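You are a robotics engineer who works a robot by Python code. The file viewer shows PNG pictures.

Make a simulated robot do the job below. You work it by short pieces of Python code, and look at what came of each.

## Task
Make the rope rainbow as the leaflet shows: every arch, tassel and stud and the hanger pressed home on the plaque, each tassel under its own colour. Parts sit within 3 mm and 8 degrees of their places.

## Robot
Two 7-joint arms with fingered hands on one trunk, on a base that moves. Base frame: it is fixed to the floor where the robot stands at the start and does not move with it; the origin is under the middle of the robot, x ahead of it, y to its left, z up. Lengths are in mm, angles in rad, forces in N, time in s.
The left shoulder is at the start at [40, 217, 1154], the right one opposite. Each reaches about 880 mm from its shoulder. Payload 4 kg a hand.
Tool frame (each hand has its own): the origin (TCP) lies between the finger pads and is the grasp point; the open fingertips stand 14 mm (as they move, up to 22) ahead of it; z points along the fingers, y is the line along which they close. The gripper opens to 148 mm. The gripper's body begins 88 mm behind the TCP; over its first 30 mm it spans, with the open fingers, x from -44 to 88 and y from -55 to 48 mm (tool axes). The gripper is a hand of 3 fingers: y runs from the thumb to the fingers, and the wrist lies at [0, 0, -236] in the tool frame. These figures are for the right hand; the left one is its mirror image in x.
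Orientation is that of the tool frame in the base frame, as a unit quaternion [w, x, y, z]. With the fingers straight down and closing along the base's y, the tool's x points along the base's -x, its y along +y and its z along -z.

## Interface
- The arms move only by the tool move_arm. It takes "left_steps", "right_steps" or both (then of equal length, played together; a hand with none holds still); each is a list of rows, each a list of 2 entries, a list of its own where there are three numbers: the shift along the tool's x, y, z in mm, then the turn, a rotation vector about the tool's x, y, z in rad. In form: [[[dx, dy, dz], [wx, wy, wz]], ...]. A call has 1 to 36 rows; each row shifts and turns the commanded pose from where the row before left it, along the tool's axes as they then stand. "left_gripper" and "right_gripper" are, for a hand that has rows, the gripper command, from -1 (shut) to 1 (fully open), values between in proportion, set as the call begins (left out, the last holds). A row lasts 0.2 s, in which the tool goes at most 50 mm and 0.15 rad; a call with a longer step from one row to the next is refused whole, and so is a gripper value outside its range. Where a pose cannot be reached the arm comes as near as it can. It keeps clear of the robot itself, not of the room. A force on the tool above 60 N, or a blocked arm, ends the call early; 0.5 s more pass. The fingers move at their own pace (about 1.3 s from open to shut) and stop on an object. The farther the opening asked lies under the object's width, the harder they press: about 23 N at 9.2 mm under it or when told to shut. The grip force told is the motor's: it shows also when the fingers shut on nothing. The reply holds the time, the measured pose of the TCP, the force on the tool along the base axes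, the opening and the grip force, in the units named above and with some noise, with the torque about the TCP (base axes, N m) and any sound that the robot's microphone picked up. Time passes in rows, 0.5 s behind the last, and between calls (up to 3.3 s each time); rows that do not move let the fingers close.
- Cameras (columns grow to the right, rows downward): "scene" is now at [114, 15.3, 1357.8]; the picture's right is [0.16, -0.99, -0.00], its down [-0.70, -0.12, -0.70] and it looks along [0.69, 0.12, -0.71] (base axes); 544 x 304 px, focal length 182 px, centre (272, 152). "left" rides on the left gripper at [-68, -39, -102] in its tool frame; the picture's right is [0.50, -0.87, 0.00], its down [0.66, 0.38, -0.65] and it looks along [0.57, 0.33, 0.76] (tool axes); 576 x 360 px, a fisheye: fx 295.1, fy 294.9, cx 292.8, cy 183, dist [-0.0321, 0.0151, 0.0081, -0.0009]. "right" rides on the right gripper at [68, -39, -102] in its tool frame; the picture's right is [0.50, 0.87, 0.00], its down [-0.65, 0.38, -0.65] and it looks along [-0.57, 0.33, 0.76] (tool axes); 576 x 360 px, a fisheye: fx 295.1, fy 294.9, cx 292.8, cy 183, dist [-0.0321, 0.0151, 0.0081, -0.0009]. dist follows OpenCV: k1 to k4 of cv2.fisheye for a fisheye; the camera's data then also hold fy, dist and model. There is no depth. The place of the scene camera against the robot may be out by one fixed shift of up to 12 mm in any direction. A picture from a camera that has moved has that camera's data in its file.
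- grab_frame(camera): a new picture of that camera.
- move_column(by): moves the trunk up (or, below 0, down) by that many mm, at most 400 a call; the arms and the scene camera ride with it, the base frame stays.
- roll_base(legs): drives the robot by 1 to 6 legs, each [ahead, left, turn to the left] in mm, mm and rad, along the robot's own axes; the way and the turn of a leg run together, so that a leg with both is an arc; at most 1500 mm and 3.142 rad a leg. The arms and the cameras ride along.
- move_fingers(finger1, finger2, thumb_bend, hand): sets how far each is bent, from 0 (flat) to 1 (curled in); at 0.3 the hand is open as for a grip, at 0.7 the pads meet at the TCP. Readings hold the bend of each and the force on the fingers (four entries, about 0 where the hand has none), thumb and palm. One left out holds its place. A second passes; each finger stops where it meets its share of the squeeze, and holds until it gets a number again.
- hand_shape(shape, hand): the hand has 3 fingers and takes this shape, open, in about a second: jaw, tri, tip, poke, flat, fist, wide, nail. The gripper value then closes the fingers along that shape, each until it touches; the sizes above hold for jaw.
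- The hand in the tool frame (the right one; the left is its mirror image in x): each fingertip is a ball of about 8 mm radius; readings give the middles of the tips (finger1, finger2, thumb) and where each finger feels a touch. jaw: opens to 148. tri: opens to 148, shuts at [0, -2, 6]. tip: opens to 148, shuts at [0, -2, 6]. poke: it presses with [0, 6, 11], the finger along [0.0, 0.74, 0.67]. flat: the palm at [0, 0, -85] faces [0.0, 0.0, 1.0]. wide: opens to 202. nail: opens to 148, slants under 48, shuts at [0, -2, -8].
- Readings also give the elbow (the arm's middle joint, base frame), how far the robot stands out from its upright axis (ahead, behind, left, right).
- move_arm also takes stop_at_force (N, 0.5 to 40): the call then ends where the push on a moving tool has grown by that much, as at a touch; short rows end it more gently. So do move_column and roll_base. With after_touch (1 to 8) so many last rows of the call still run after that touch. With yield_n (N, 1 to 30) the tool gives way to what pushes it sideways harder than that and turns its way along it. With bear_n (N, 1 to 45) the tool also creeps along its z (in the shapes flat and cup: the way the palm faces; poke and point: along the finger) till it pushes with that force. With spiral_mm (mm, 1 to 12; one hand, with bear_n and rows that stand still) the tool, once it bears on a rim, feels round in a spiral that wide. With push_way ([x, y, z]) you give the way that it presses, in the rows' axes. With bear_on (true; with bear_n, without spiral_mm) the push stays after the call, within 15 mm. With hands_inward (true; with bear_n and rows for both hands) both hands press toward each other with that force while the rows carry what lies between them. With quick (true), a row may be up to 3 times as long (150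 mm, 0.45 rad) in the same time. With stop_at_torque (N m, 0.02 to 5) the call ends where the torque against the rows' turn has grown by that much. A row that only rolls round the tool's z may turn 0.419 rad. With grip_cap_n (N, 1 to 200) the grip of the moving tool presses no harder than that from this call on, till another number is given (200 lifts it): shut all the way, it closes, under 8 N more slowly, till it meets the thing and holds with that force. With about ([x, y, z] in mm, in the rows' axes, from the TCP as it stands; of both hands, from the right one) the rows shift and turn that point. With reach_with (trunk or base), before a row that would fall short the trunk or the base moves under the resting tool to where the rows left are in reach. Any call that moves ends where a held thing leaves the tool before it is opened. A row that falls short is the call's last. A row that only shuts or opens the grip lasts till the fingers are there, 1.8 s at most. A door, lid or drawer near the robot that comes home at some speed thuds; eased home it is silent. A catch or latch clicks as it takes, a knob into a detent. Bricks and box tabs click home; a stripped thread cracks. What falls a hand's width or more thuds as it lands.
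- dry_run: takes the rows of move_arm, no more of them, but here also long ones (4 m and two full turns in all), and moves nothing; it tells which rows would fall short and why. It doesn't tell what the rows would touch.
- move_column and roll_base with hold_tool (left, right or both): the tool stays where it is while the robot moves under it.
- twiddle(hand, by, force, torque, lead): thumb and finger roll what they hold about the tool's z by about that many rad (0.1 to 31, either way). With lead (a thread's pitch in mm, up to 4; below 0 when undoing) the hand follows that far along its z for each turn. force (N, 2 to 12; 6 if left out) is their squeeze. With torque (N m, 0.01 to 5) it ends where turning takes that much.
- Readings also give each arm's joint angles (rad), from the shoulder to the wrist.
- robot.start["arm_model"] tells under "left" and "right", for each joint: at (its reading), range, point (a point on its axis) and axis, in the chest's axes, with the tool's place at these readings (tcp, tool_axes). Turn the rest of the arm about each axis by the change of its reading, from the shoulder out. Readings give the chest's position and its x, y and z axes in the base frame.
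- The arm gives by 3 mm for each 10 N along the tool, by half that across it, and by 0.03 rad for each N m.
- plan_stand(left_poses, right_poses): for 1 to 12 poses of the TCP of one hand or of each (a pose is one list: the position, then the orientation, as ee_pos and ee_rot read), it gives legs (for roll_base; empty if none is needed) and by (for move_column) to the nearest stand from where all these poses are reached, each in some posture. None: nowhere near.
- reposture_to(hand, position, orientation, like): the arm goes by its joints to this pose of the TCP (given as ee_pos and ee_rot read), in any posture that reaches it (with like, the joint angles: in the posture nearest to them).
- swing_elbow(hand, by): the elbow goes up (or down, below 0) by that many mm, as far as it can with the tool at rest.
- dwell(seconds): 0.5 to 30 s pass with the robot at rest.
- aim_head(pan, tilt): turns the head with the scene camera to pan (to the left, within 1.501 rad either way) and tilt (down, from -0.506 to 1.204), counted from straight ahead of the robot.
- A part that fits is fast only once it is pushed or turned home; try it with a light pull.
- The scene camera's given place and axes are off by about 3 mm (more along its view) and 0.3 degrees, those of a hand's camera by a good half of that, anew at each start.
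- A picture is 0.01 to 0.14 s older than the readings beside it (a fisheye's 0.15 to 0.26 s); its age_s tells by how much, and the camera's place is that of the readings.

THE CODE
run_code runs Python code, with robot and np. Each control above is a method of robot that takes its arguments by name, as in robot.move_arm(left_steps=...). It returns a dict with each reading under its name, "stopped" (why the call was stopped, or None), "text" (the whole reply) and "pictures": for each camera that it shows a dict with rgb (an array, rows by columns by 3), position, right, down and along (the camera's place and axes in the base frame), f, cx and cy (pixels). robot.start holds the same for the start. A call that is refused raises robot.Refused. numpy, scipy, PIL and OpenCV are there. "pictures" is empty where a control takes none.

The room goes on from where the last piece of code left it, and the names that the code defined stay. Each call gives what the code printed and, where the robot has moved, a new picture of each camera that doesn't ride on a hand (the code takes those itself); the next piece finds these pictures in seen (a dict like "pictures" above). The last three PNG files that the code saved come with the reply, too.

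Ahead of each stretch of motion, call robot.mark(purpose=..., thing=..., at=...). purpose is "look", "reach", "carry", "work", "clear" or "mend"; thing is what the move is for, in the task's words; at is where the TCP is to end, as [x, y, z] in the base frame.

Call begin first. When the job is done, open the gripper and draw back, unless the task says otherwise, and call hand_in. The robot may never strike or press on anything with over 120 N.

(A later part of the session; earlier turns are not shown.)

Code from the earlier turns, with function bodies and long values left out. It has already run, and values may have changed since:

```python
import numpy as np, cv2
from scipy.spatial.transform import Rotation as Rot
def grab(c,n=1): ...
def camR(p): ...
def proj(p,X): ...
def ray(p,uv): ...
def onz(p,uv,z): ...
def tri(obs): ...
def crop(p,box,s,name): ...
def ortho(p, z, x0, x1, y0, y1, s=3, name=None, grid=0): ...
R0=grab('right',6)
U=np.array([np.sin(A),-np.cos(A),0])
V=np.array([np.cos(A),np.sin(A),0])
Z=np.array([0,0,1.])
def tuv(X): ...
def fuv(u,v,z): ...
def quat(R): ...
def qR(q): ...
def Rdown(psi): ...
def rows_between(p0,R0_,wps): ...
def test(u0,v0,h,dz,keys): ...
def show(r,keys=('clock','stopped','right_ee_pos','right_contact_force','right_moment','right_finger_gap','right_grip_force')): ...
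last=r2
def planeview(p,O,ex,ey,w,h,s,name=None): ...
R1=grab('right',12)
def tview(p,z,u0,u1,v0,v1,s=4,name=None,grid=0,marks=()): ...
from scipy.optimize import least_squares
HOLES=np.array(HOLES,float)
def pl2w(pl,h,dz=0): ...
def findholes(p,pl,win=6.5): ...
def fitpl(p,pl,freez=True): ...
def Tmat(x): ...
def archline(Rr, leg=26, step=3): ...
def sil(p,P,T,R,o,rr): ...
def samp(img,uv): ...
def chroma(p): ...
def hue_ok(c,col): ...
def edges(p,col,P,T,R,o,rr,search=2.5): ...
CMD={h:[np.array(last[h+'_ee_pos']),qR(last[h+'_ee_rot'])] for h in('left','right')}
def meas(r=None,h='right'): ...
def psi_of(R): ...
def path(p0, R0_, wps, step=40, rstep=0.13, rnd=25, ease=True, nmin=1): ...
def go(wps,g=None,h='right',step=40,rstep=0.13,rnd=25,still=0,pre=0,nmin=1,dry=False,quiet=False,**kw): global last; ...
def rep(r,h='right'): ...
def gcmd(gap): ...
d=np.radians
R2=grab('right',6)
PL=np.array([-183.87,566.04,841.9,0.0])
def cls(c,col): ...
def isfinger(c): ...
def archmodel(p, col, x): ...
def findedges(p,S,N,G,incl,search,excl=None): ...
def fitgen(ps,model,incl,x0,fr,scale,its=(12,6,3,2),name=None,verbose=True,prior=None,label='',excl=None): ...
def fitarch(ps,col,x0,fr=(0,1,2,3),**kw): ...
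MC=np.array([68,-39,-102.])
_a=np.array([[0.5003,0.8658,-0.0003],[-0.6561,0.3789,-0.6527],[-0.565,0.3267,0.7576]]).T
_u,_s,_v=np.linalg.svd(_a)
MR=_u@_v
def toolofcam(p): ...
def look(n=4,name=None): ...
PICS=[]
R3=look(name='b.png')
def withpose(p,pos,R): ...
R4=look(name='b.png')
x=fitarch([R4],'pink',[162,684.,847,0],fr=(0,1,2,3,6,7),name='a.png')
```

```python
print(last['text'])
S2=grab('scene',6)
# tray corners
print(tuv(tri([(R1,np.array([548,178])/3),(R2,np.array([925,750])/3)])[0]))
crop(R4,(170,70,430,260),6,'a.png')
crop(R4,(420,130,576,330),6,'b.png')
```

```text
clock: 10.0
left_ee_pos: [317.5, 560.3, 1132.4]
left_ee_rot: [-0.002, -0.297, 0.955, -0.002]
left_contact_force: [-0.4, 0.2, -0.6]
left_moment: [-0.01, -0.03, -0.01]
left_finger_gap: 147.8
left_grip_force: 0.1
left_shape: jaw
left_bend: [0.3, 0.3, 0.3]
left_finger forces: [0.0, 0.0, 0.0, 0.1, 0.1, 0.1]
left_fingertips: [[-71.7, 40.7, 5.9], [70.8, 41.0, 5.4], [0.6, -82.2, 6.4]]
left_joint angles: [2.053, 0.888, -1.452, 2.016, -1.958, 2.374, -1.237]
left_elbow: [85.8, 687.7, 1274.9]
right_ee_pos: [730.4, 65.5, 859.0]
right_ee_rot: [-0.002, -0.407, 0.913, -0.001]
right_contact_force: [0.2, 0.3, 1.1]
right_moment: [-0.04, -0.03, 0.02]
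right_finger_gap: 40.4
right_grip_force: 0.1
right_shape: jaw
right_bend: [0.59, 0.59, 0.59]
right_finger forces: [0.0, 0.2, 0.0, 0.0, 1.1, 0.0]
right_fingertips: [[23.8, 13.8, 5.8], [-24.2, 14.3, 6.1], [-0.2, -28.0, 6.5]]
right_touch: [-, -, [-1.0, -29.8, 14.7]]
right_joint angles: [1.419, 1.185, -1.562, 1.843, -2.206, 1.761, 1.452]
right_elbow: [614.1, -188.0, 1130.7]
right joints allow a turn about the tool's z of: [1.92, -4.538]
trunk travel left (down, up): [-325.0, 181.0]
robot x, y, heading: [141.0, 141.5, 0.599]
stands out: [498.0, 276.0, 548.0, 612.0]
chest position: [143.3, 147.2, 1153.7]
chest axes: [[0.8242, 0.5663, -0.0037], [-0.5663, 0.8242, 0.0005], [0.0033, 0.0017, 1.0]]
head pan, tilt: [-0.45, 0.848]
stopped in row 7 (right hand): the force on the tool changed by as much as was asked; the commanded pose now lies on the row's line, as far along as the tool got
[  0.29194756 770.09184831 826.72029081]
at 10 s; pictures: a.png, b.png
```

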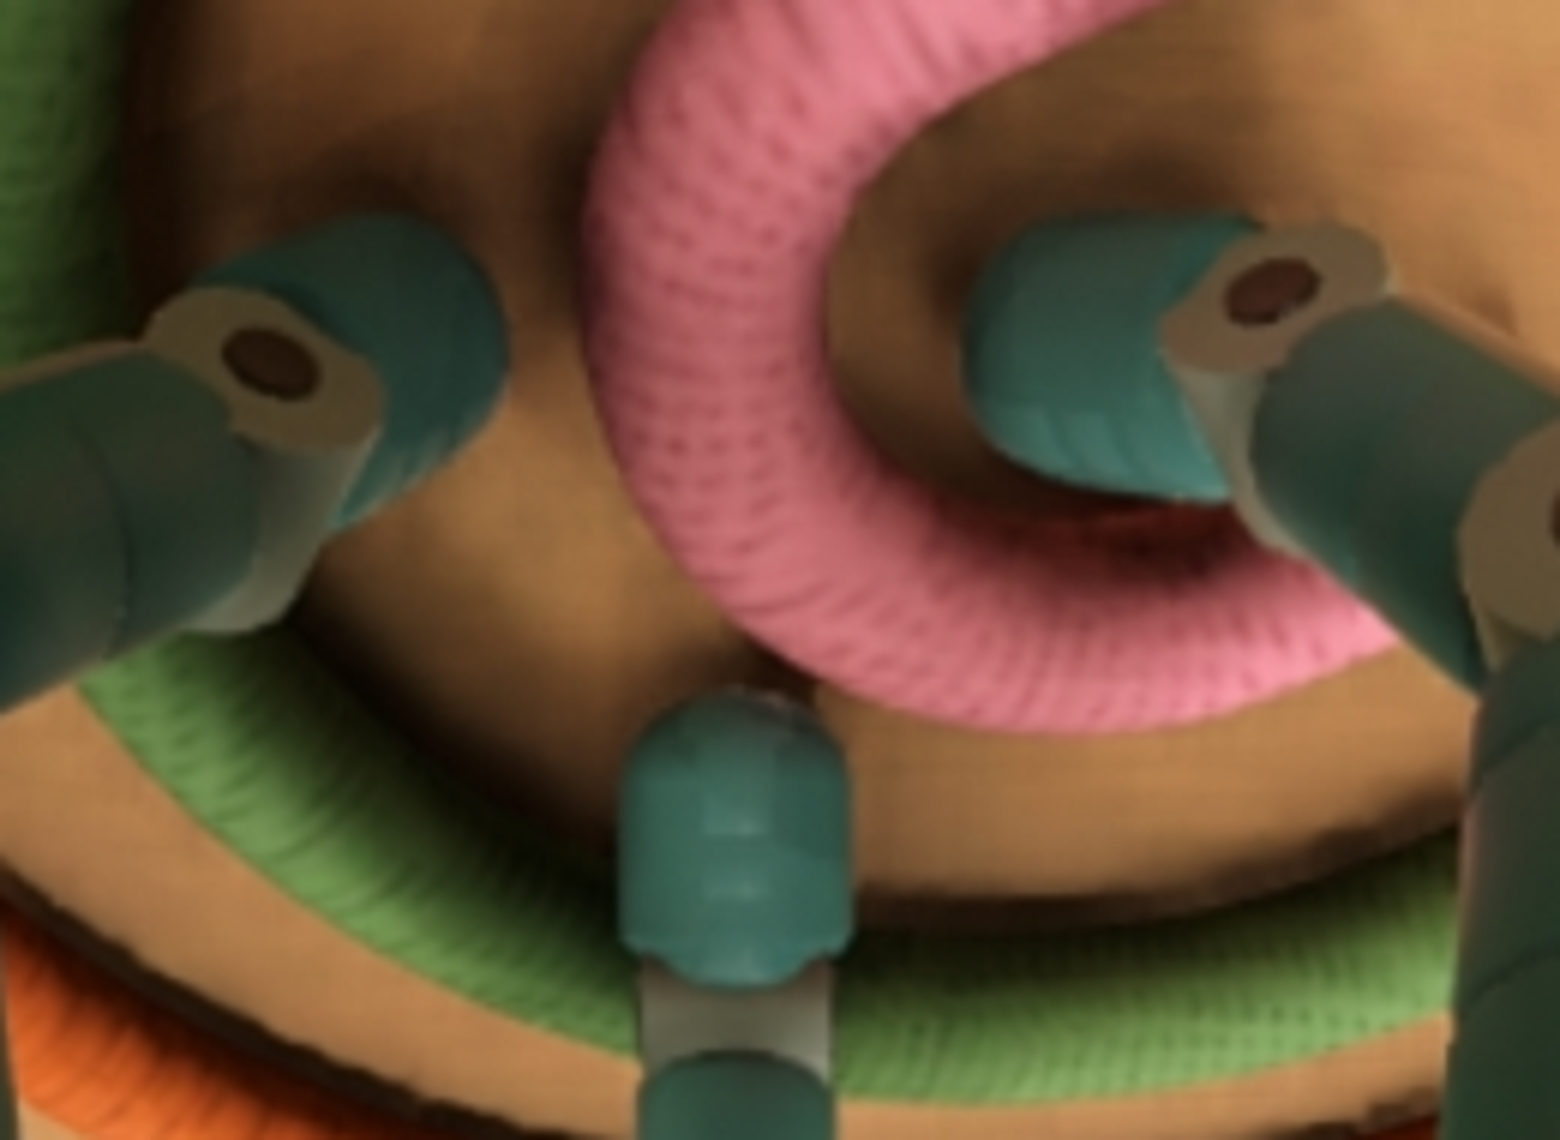

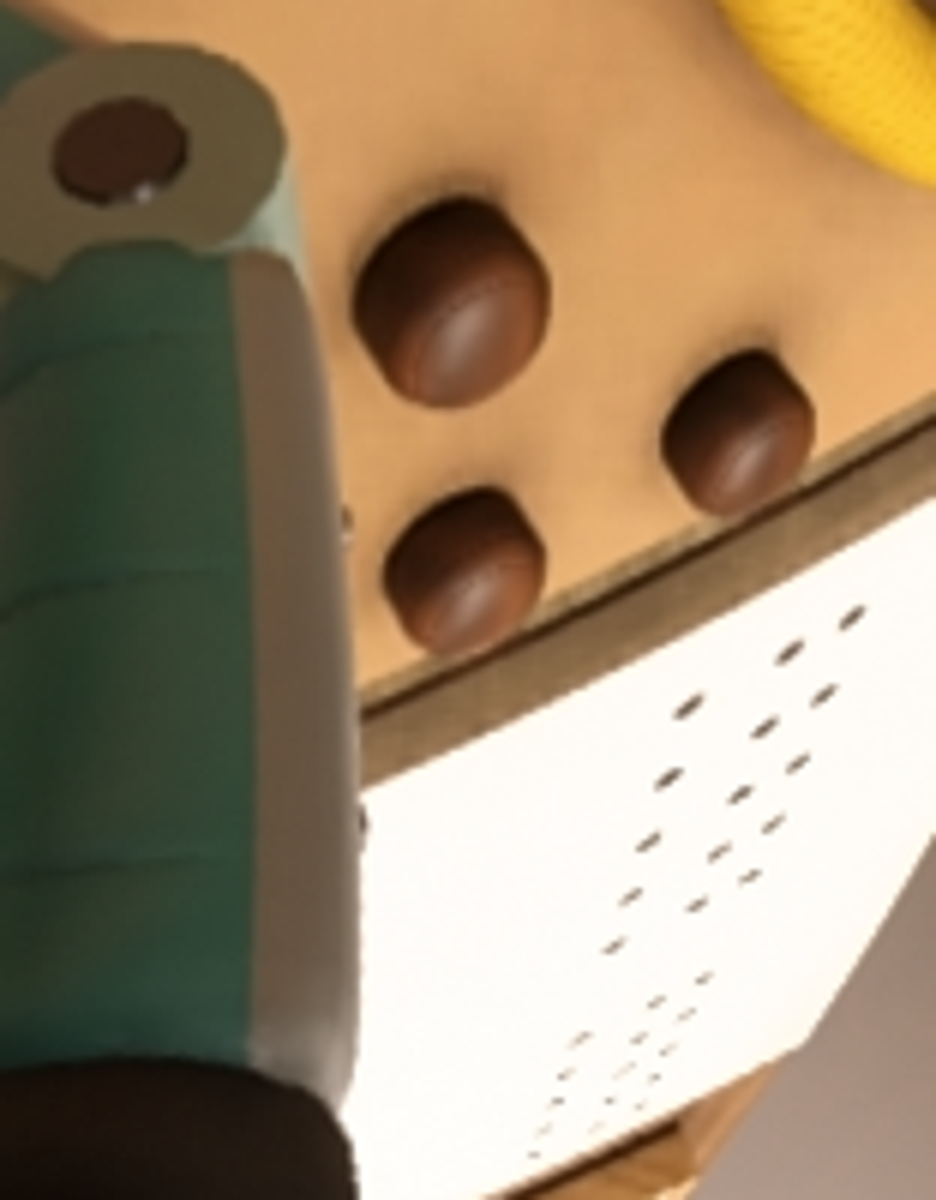

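```python
def rel(p,zt=0):
    # copy of picture placed with the tool's position at uv origin, z=zt, true orientation
    return withpose(p,np.array([0,0,zt],float),toolofcam(p)[1])
x=fitarch([rel(R4)],'pink',[1,-32,-6.7,0],fr=(0,1,3,6,7))
c=CMD['right'][0]; tgt=c+fuv(x[0],x[1]+33.2,0.8)
r=go([(tgt,Rdown(d(120)))],g=gcmd(40.4),still=0) if False else None
r=go([(tgt,Rdown(d(120)))],g=-1,still=3,grip_cap_n=18)
print(r.get('right_touch'))
R5=look(name='b.png')
x=fitarch([rel(R5)],'pink',[0,-33,-7.5,0],fr=(0,1,3,6,7),name='a.png')
```

```text
pink [2.6909, -33.377, -6.7, -0.0114, 0.0, 0.0, 8.0965, 28.1319] n [116] med 0.61 sd [0.095, 0.073, 0.007, 0.048, 0.241]
t=11.4 stop=None uvz=[162.8 715.4 857.6] cmd=[163.1 715.4 859.8] psi=119.63 zax=[ 0.006  0.005 -1.   ] F=[1.4 1.5 1.1] M=[-0.04  0.    0.01] gap=19.8 grip=17.7 ff=[12.8, 6.5, 0.1, 0.0, 10.9, 0.0] tips=[[15.3, 11.1, 4.5], [-12.1, 5.3, 3.3], [0.6, -13.2, 5.3]] ["right joints allow a turn about the tool's z of: [1.571, -4.538]"]
[[12.4, 6.7, 4.9], [-6.9, 7.2, 3.6], [3.1, -10.0, 4.9]]
cam-tool [164.3 718.2 858.4] -meas [1.5 2.7 0.8] -cmd [ 1.2  2.8 -1.4] rot-cmd [ 0.0053 -0.0018 -0.0036]
pink [-1.3442, -33.9292, -7.5, 0.0112, 0.0, 0.0, 8.3167, 28.611] n [78] med 0.23 sd [0.086, 0.099, 0.007, 0.042, 0.28]
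at 11 s; pictures: scene, b.png, a.png
```

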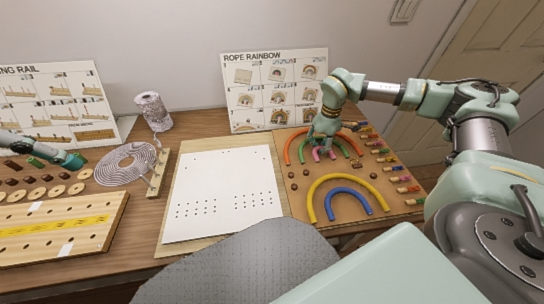

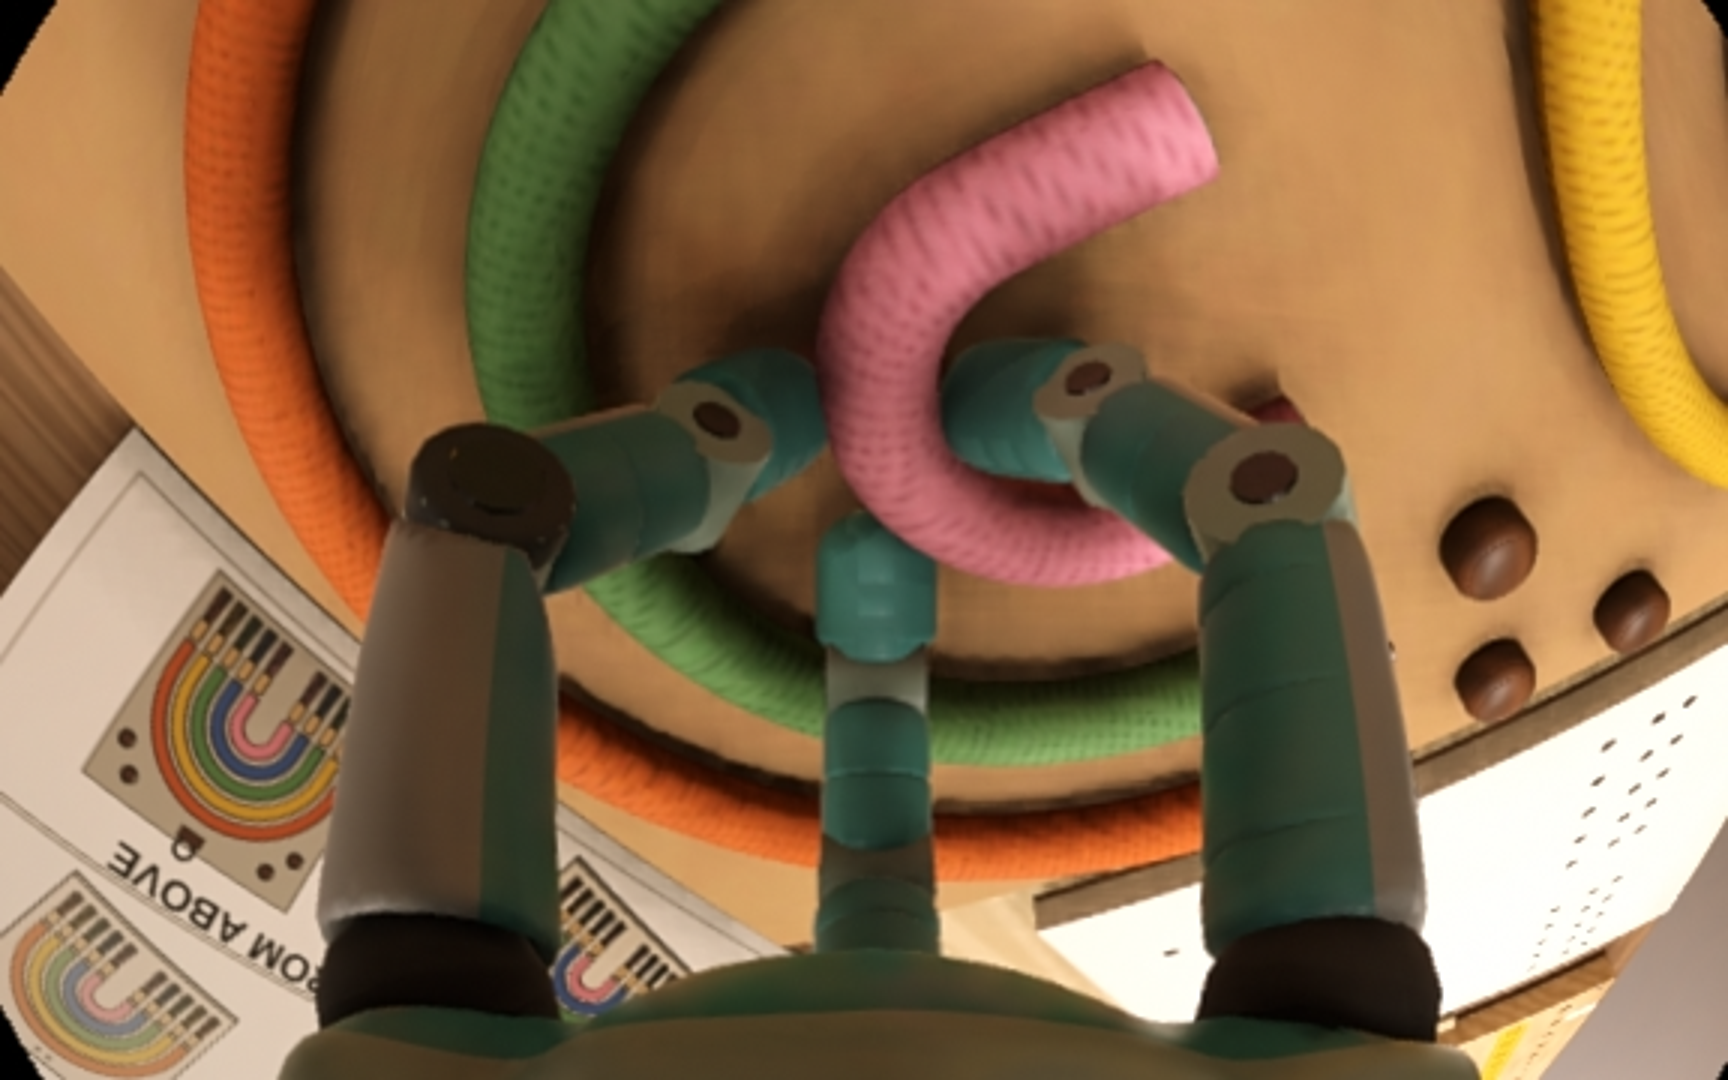

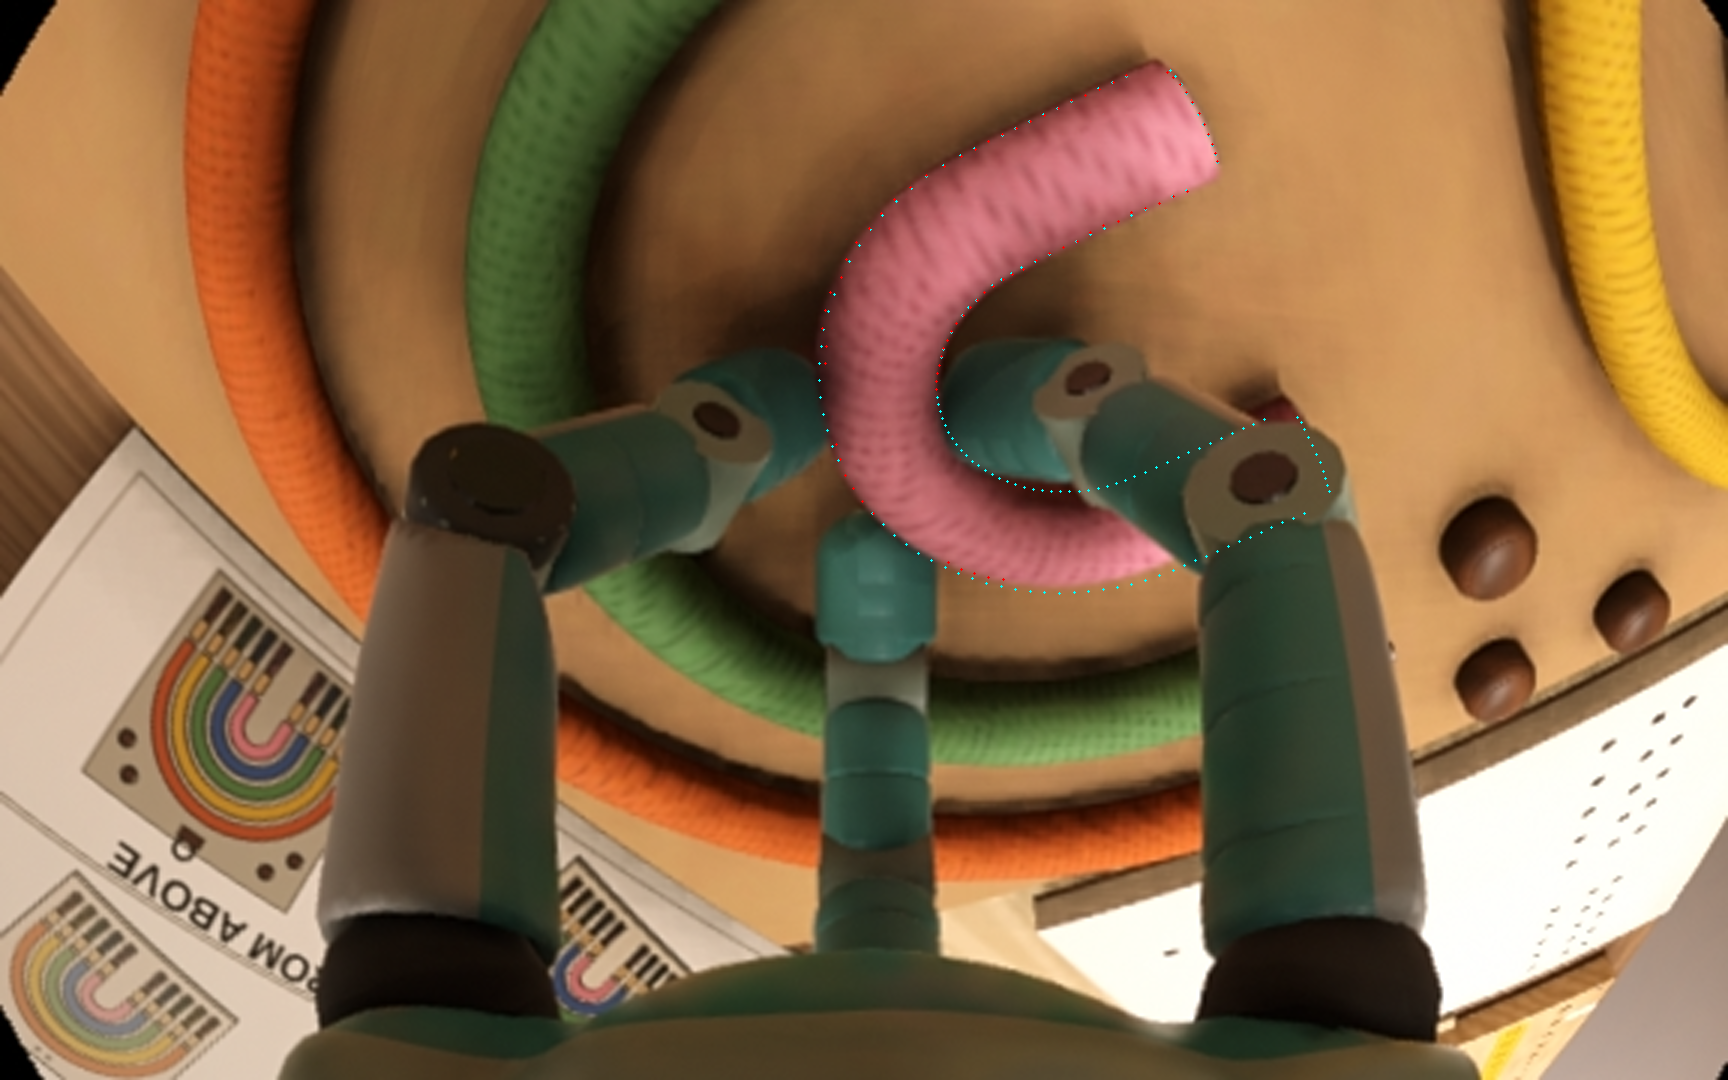

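```python
RR,LEG=8.5,31
xp=fitarch([rel(R5)],'pink',[0,-33,-10.5,0],fr=(0,1,2,3,7))
robot.mark(purpose='carry',thing='pink arch',at=list(fuv(-183.9,620,860)))
c=CMD['right'][0]
r=go([(c+Z*12,CMD['right'][1]),(c+Z*45,CMD['right'][1])],step=10,rnd=0,still=1)
R6=look(6,name='b.png')
x=fitarch([rel(R6)],'pink',xp,fr=(0,1,2,3,4,5,7),name='a.png')
S3=grab('scene',10); crop(S3,(290,110,360,175),14,'c.png')
```

```text
pink [-2.6762, -33.2213, -11.0152, 0.0197, 0.0, 0.0, 8.5, 30.3075] n [90] med 0.26 sd [0.211, 0.167, 0.335, 0.009, 0.456]
t=13.4 stop=None uvz=[163.1 716.2 904.6] cmd=[163.1 715.4 904.8] psi=119.63 zax=[ 0.004  0.002 -1.   ] F=[-0.1  0.6 -0.2] M=[-0.03  0.01  0.  ] gap=18.4 grip=12.8 ff=[15.3, 6.1, 0.0, 0.1, 10.6, 0.1] tips=[[18.4, 9.4, 7.1], [-9.7, 7.0, 4.1], [0.3, -12.8, 5.0]] ["right joints allow a turn about the tool's z of: [2.094, -4.538]"]
cam-tool [163.5 717.8 905.4] -meas [0.5 1.6 0.8] -cmd [0.4 2.4 0.6] rot-cmd [ 0.0053 -0.0013 -0.0045]
pink [2.095, -35.4356, -11.6733, 0.174, 0.0925, -0.0238, 8.5, 29.7542] n [90] med 0.26 sd [0.307, 0.246, 0.588, 0.003, 0.011, 0.009, 0.365]
at 13 s; pictures: scene, b.png, a.png, c.png
```

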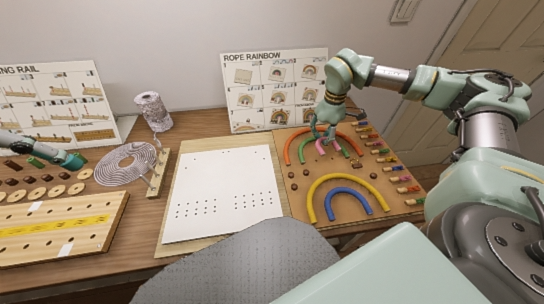

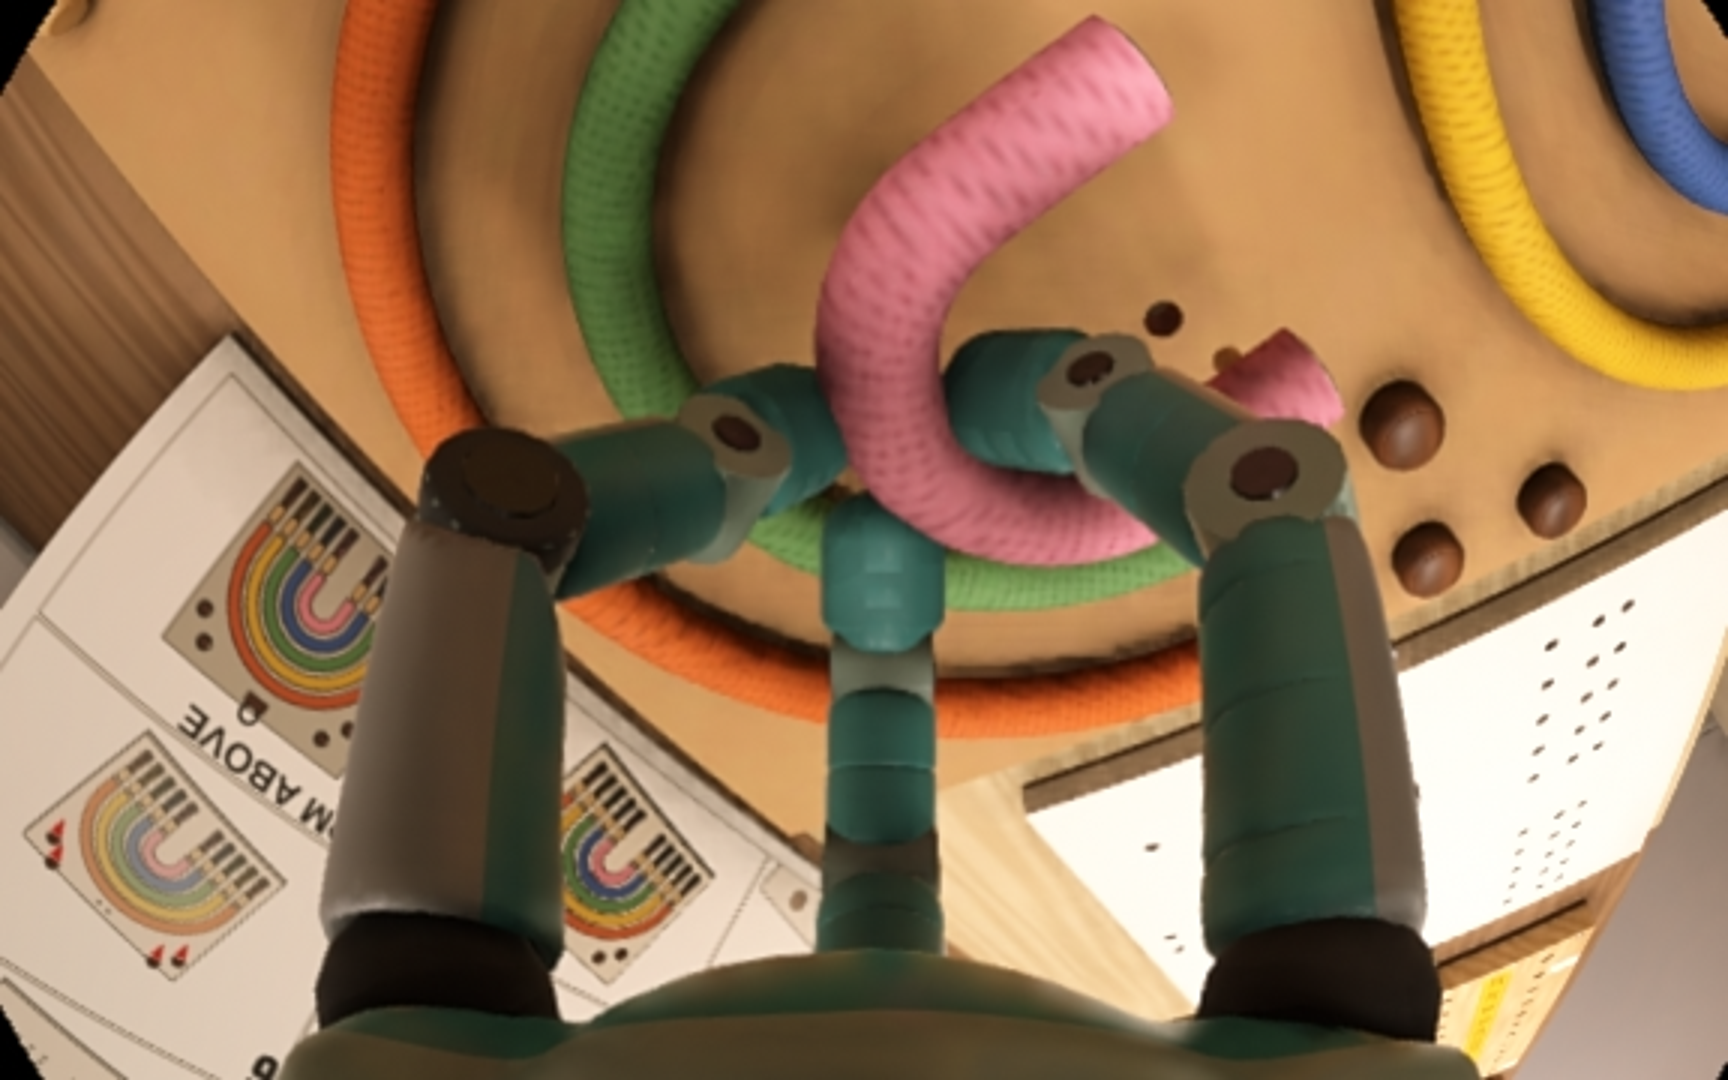

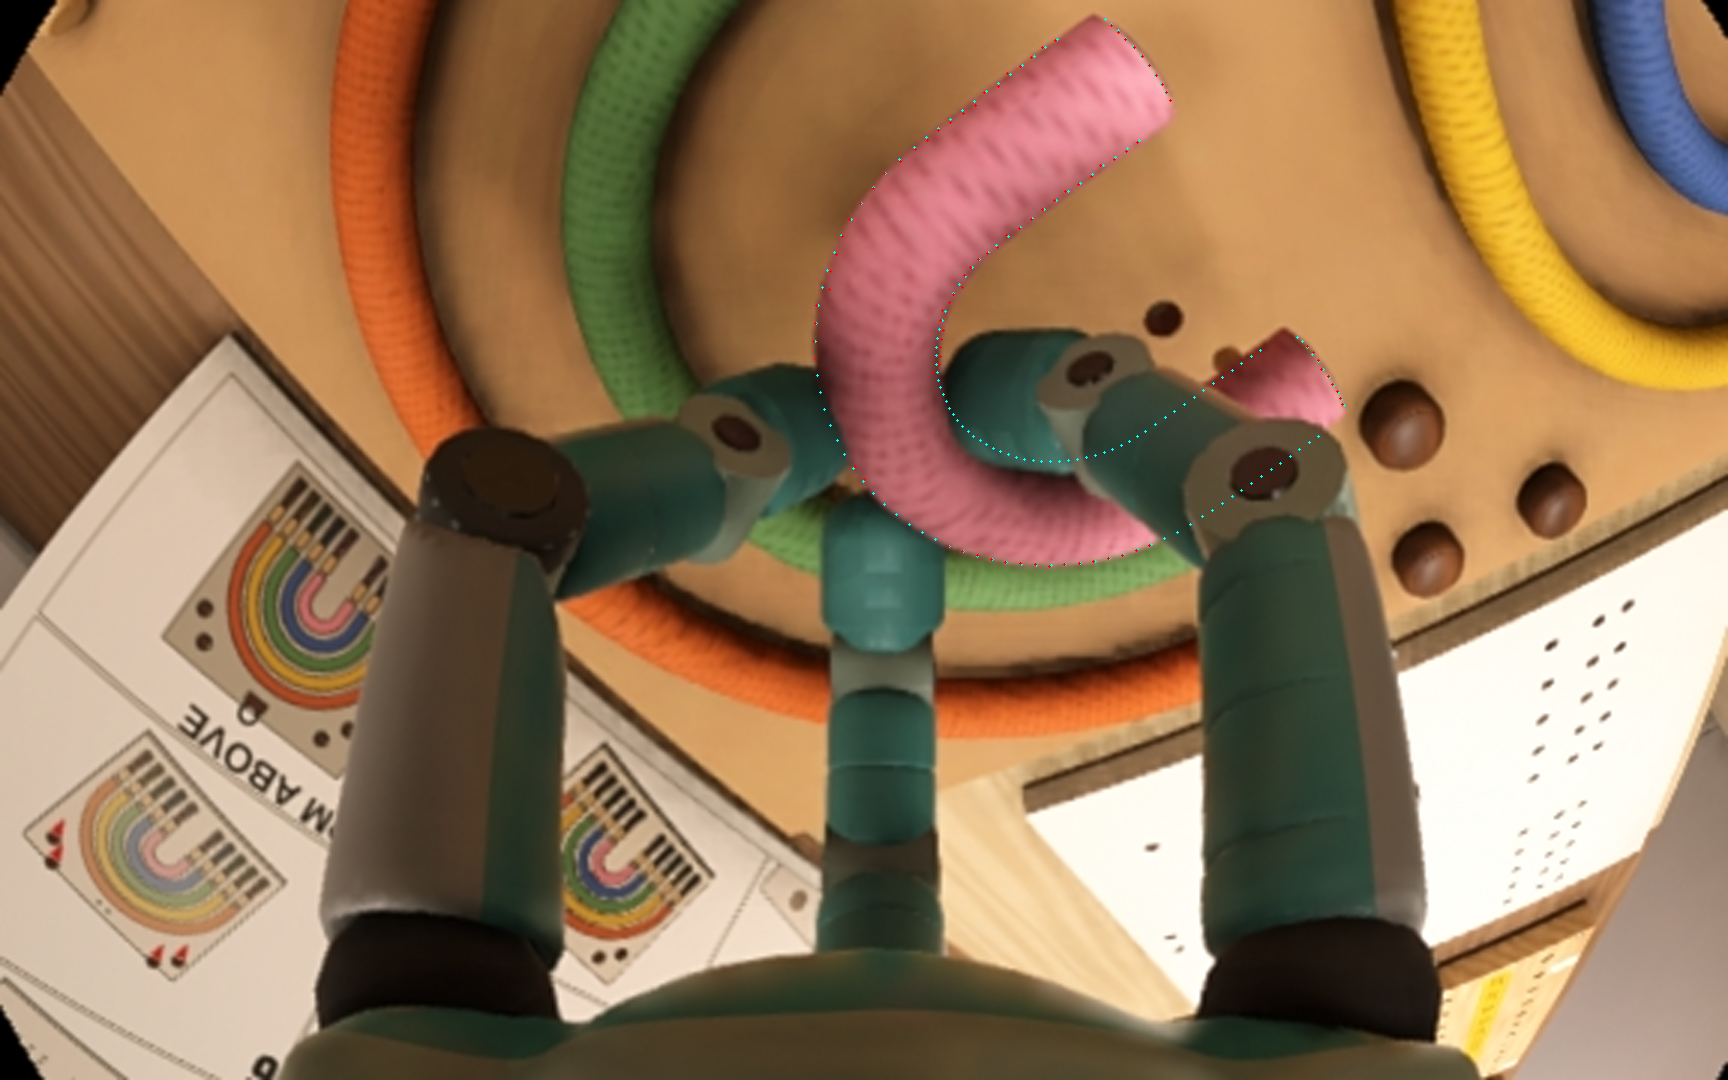

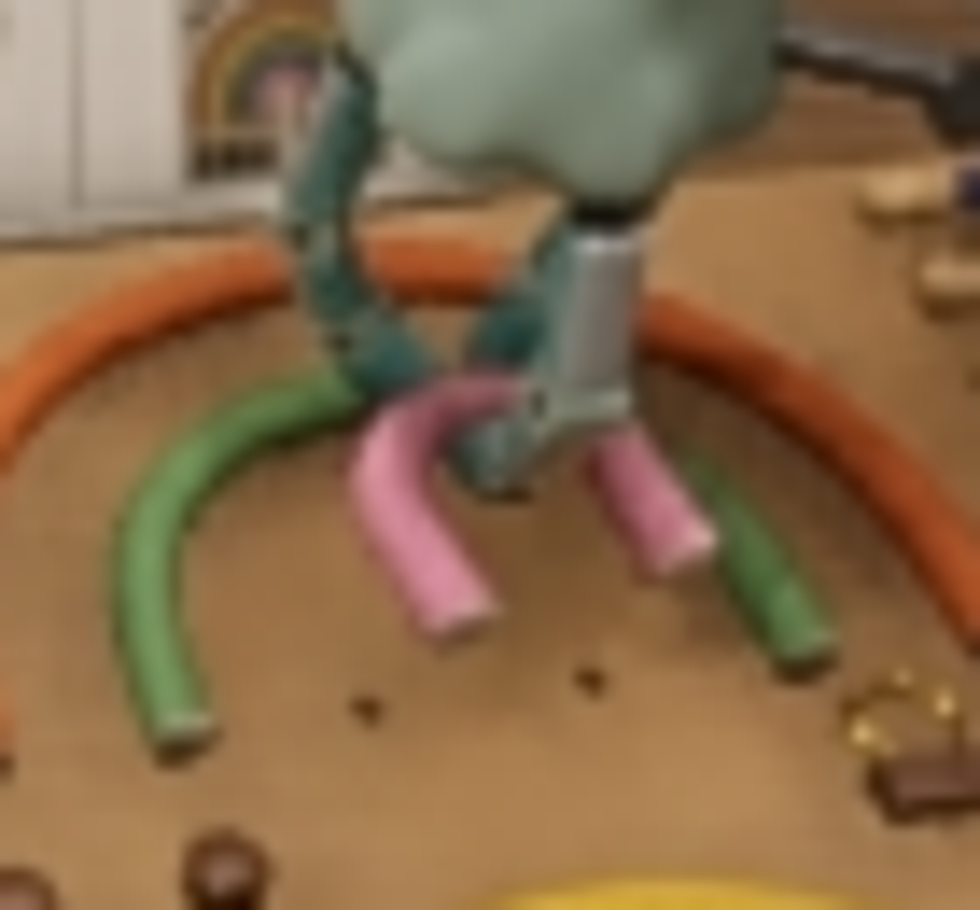

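```python
xin=x.copy()
crop(R6,(370,90,460,150),16,'a.png')
def px(x,y,k=3): return np.array([x,y])/k-.5+.5/k*0
h=tuv(onz(R6,px(1163,318),839.5))[0]; print('tray hole',h, 'arch in tray',xp[:3]+tuv(toolofcam(R5)[0]))
# use the plaque holes to refine camera positions
def locate(p,pl,win=6.5,verbose=True):
    f=findholes(p,pl,win); idx=[i for i,_ in f]; uv=np.array([x for _,x in f]); W=pl2w(pl,HOLES[idx])
    def mk(y):
        q=dict(p); q['position']=p['position']+y[:3]; C=Rot.from_rotvec(y[3:]).as_matrix()@camR(p); q['right'],q['down'],q['along']=C.T; return q
    s=least_squares(lambda y:np.r_[(proj(mk(y),W)-uv).ravel()/.15,y[:3]/3,y[3:]/.002],np.zeros(6),x_scale=[1,1,1,.002,.002,.002],loss='soft_l1')
    if verbose: print('locate n',len(idx),'shift',tuv(s.x[:3]).round(2),'rot',tuv(s.x[3:]).round(4),'rms',np.sqrt(np.mean(s.fun[:-6]**2)).round(2))
    return mk(s.x)
for p in (R2,R6):
    try: locate(p,PL)
    except Exception as e: print(e)
R,o=Tmat(xin[:6]); p=rel(R6); dr=R.T@ray(p,px(1228,356))[0]; c0=R.T@(p['position']-o)
t=(-30-c0[0])/dr[0]; print('pin tip in arch frame',c0+t*dr)
for z in (-14,-16,-18,-20): t=(z-c0[2])/dr[2]; print((c0+t*dr).round(1))
print(last['right_touch'])
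```

```text
tray hole [132.8059191  665.31956504 839.5       ] arch in tray [161.65960625 684.95733289 847.36968961]
locate n 28 shift [ 0.96  1.46 -1.59] rot [0.0004 0.0017 0.001 ] rms 0.58
locate n 26 shift [ 1.02  0.73 -0.37] rot [-0.0017  0.0015 -0.0008] rms 0.65
pin tip in arch frame [-30.         -20.1124468  -18.31094627]
[-26.8 -19.6 -14. ]
[-28.3 -19.9 -16. ]
[-29.8 -20.1 -18. ]
[-31.2 -20.3 -20. ]
[[14.0, 6.8, 6.0], [-4.1, 8.4, 4.7], [4.4, -9.2, 5.6]]
at 13 s; pictures: a.png
```

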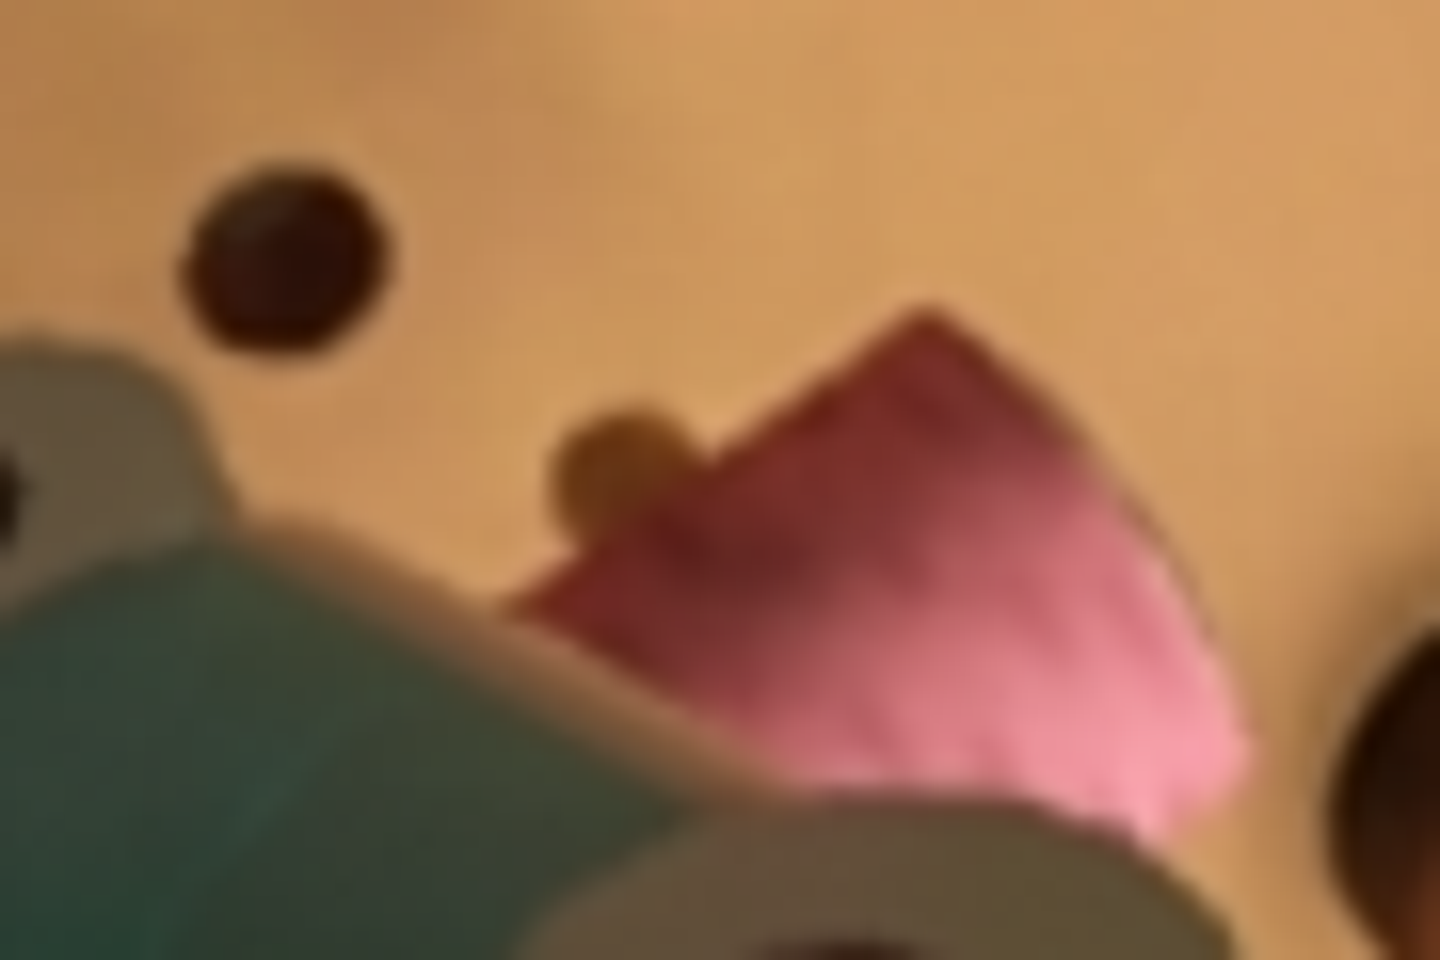

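```python
LEG=30
def inhand(p,x):
    # part pose in the (virtual) tool frame from a fit in picture p
    tp,Rt=toolofcam(p); R,o=Tmat(x[:6]); return Rt.T@(o-tp),Rt.T@R
def partx(p,ih):
    tp,Rt=toolofcam(p); o=tp+Rt@ih[0]; R=np.c_[U,V,Z].T@Rt@ih[1]
    return np.r_[tuv(o),Rot.from_matrix(R).as_euler('ZXY')]
def toolfor(xt,ih):
    R,o=Tmat(xt); Rt=R@ih[1].T; return o-Rt@ih[0],Rt
IH=inhand(rel(R6),xin)
ZS=PL[2]+8.5   # seated rope axis
OFF=fuv(1,2,0)
tp,Rt=toolfor([PL[0],PL[1]+20,ZS+20,0,0,0],IH); tp-=OFF
print(tuv(tp),np.degrees(psi_of(Rt)))
c=CMD['right'][0]
mid=(c+tp)/2; mid[2]=915
wps=[(tp+Z*30,Rt),(tp,Rt)]
go(wps,step=30,dry=True)
r=go(wps,step=30,rnd=20,still=1)
R7=look(6,name='b.png')
q=locate(R7,PL)
x=fitarch([q],'pink',partx(q,IH),fr=(0,1,2,3,4,5),name='a.png'); print(partx(q,IH).round(4))
```

```text
[-180.60095734  620.2309384   878.6660017 ] 109.73194164225286
14 every row is in reach
right fingertips at the last pose, as now bent (base frame): [[517.0, 358.0, 874.0], [540.0, 373.0, 874.0], [544.0, 351.0, 873.0]]
t=17.8 stop=None uvz=[-181.6  623.1  879. ] cmd=[-180.6  620.2  878.7] psi=109.36 zax=[-0.027 -0.084 -0.996] F=[ 0.5 -0.9 -0.2] M=[ 0.05 -0.01 -0.03] gap=17.8 grip=12.7 ff=[16.6, 6.5, 0.1, 0.1, 11.0, 0.0] tips=[[17.1, 10.4, 5.8], [-10.9, 7.4, 4.0], [0.3, -12.8, 5.0]] ["right joints allow a turn about the tool's z of: [1.047, -5.411]"]
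cam-tool [-181.8  625.1  877.6] -meas [-0.2  2.1 -1.4] -cmd [-1.2  4.9 -1.1] rot-cmd [ 0.0044  0.008  -0.0089]
locate n 14 shift [1.78 1.56 0.36] rot [-0.0004 -0.      0.    ] rms 0.51
pink [-185.1651, 591.2338, 871.886, -0.0303, -0.0289, -0.0474, 8.5, 30.0] n [94] med 0.33 sd [0.126, 0.072, 0.261, 0.003, 0.008, 0.006]
[-184.6361  590.5408  869.5197   -0.0089    0.0039    0.008 ]
at 18 s; pictures: scene, b.png, a.png
```

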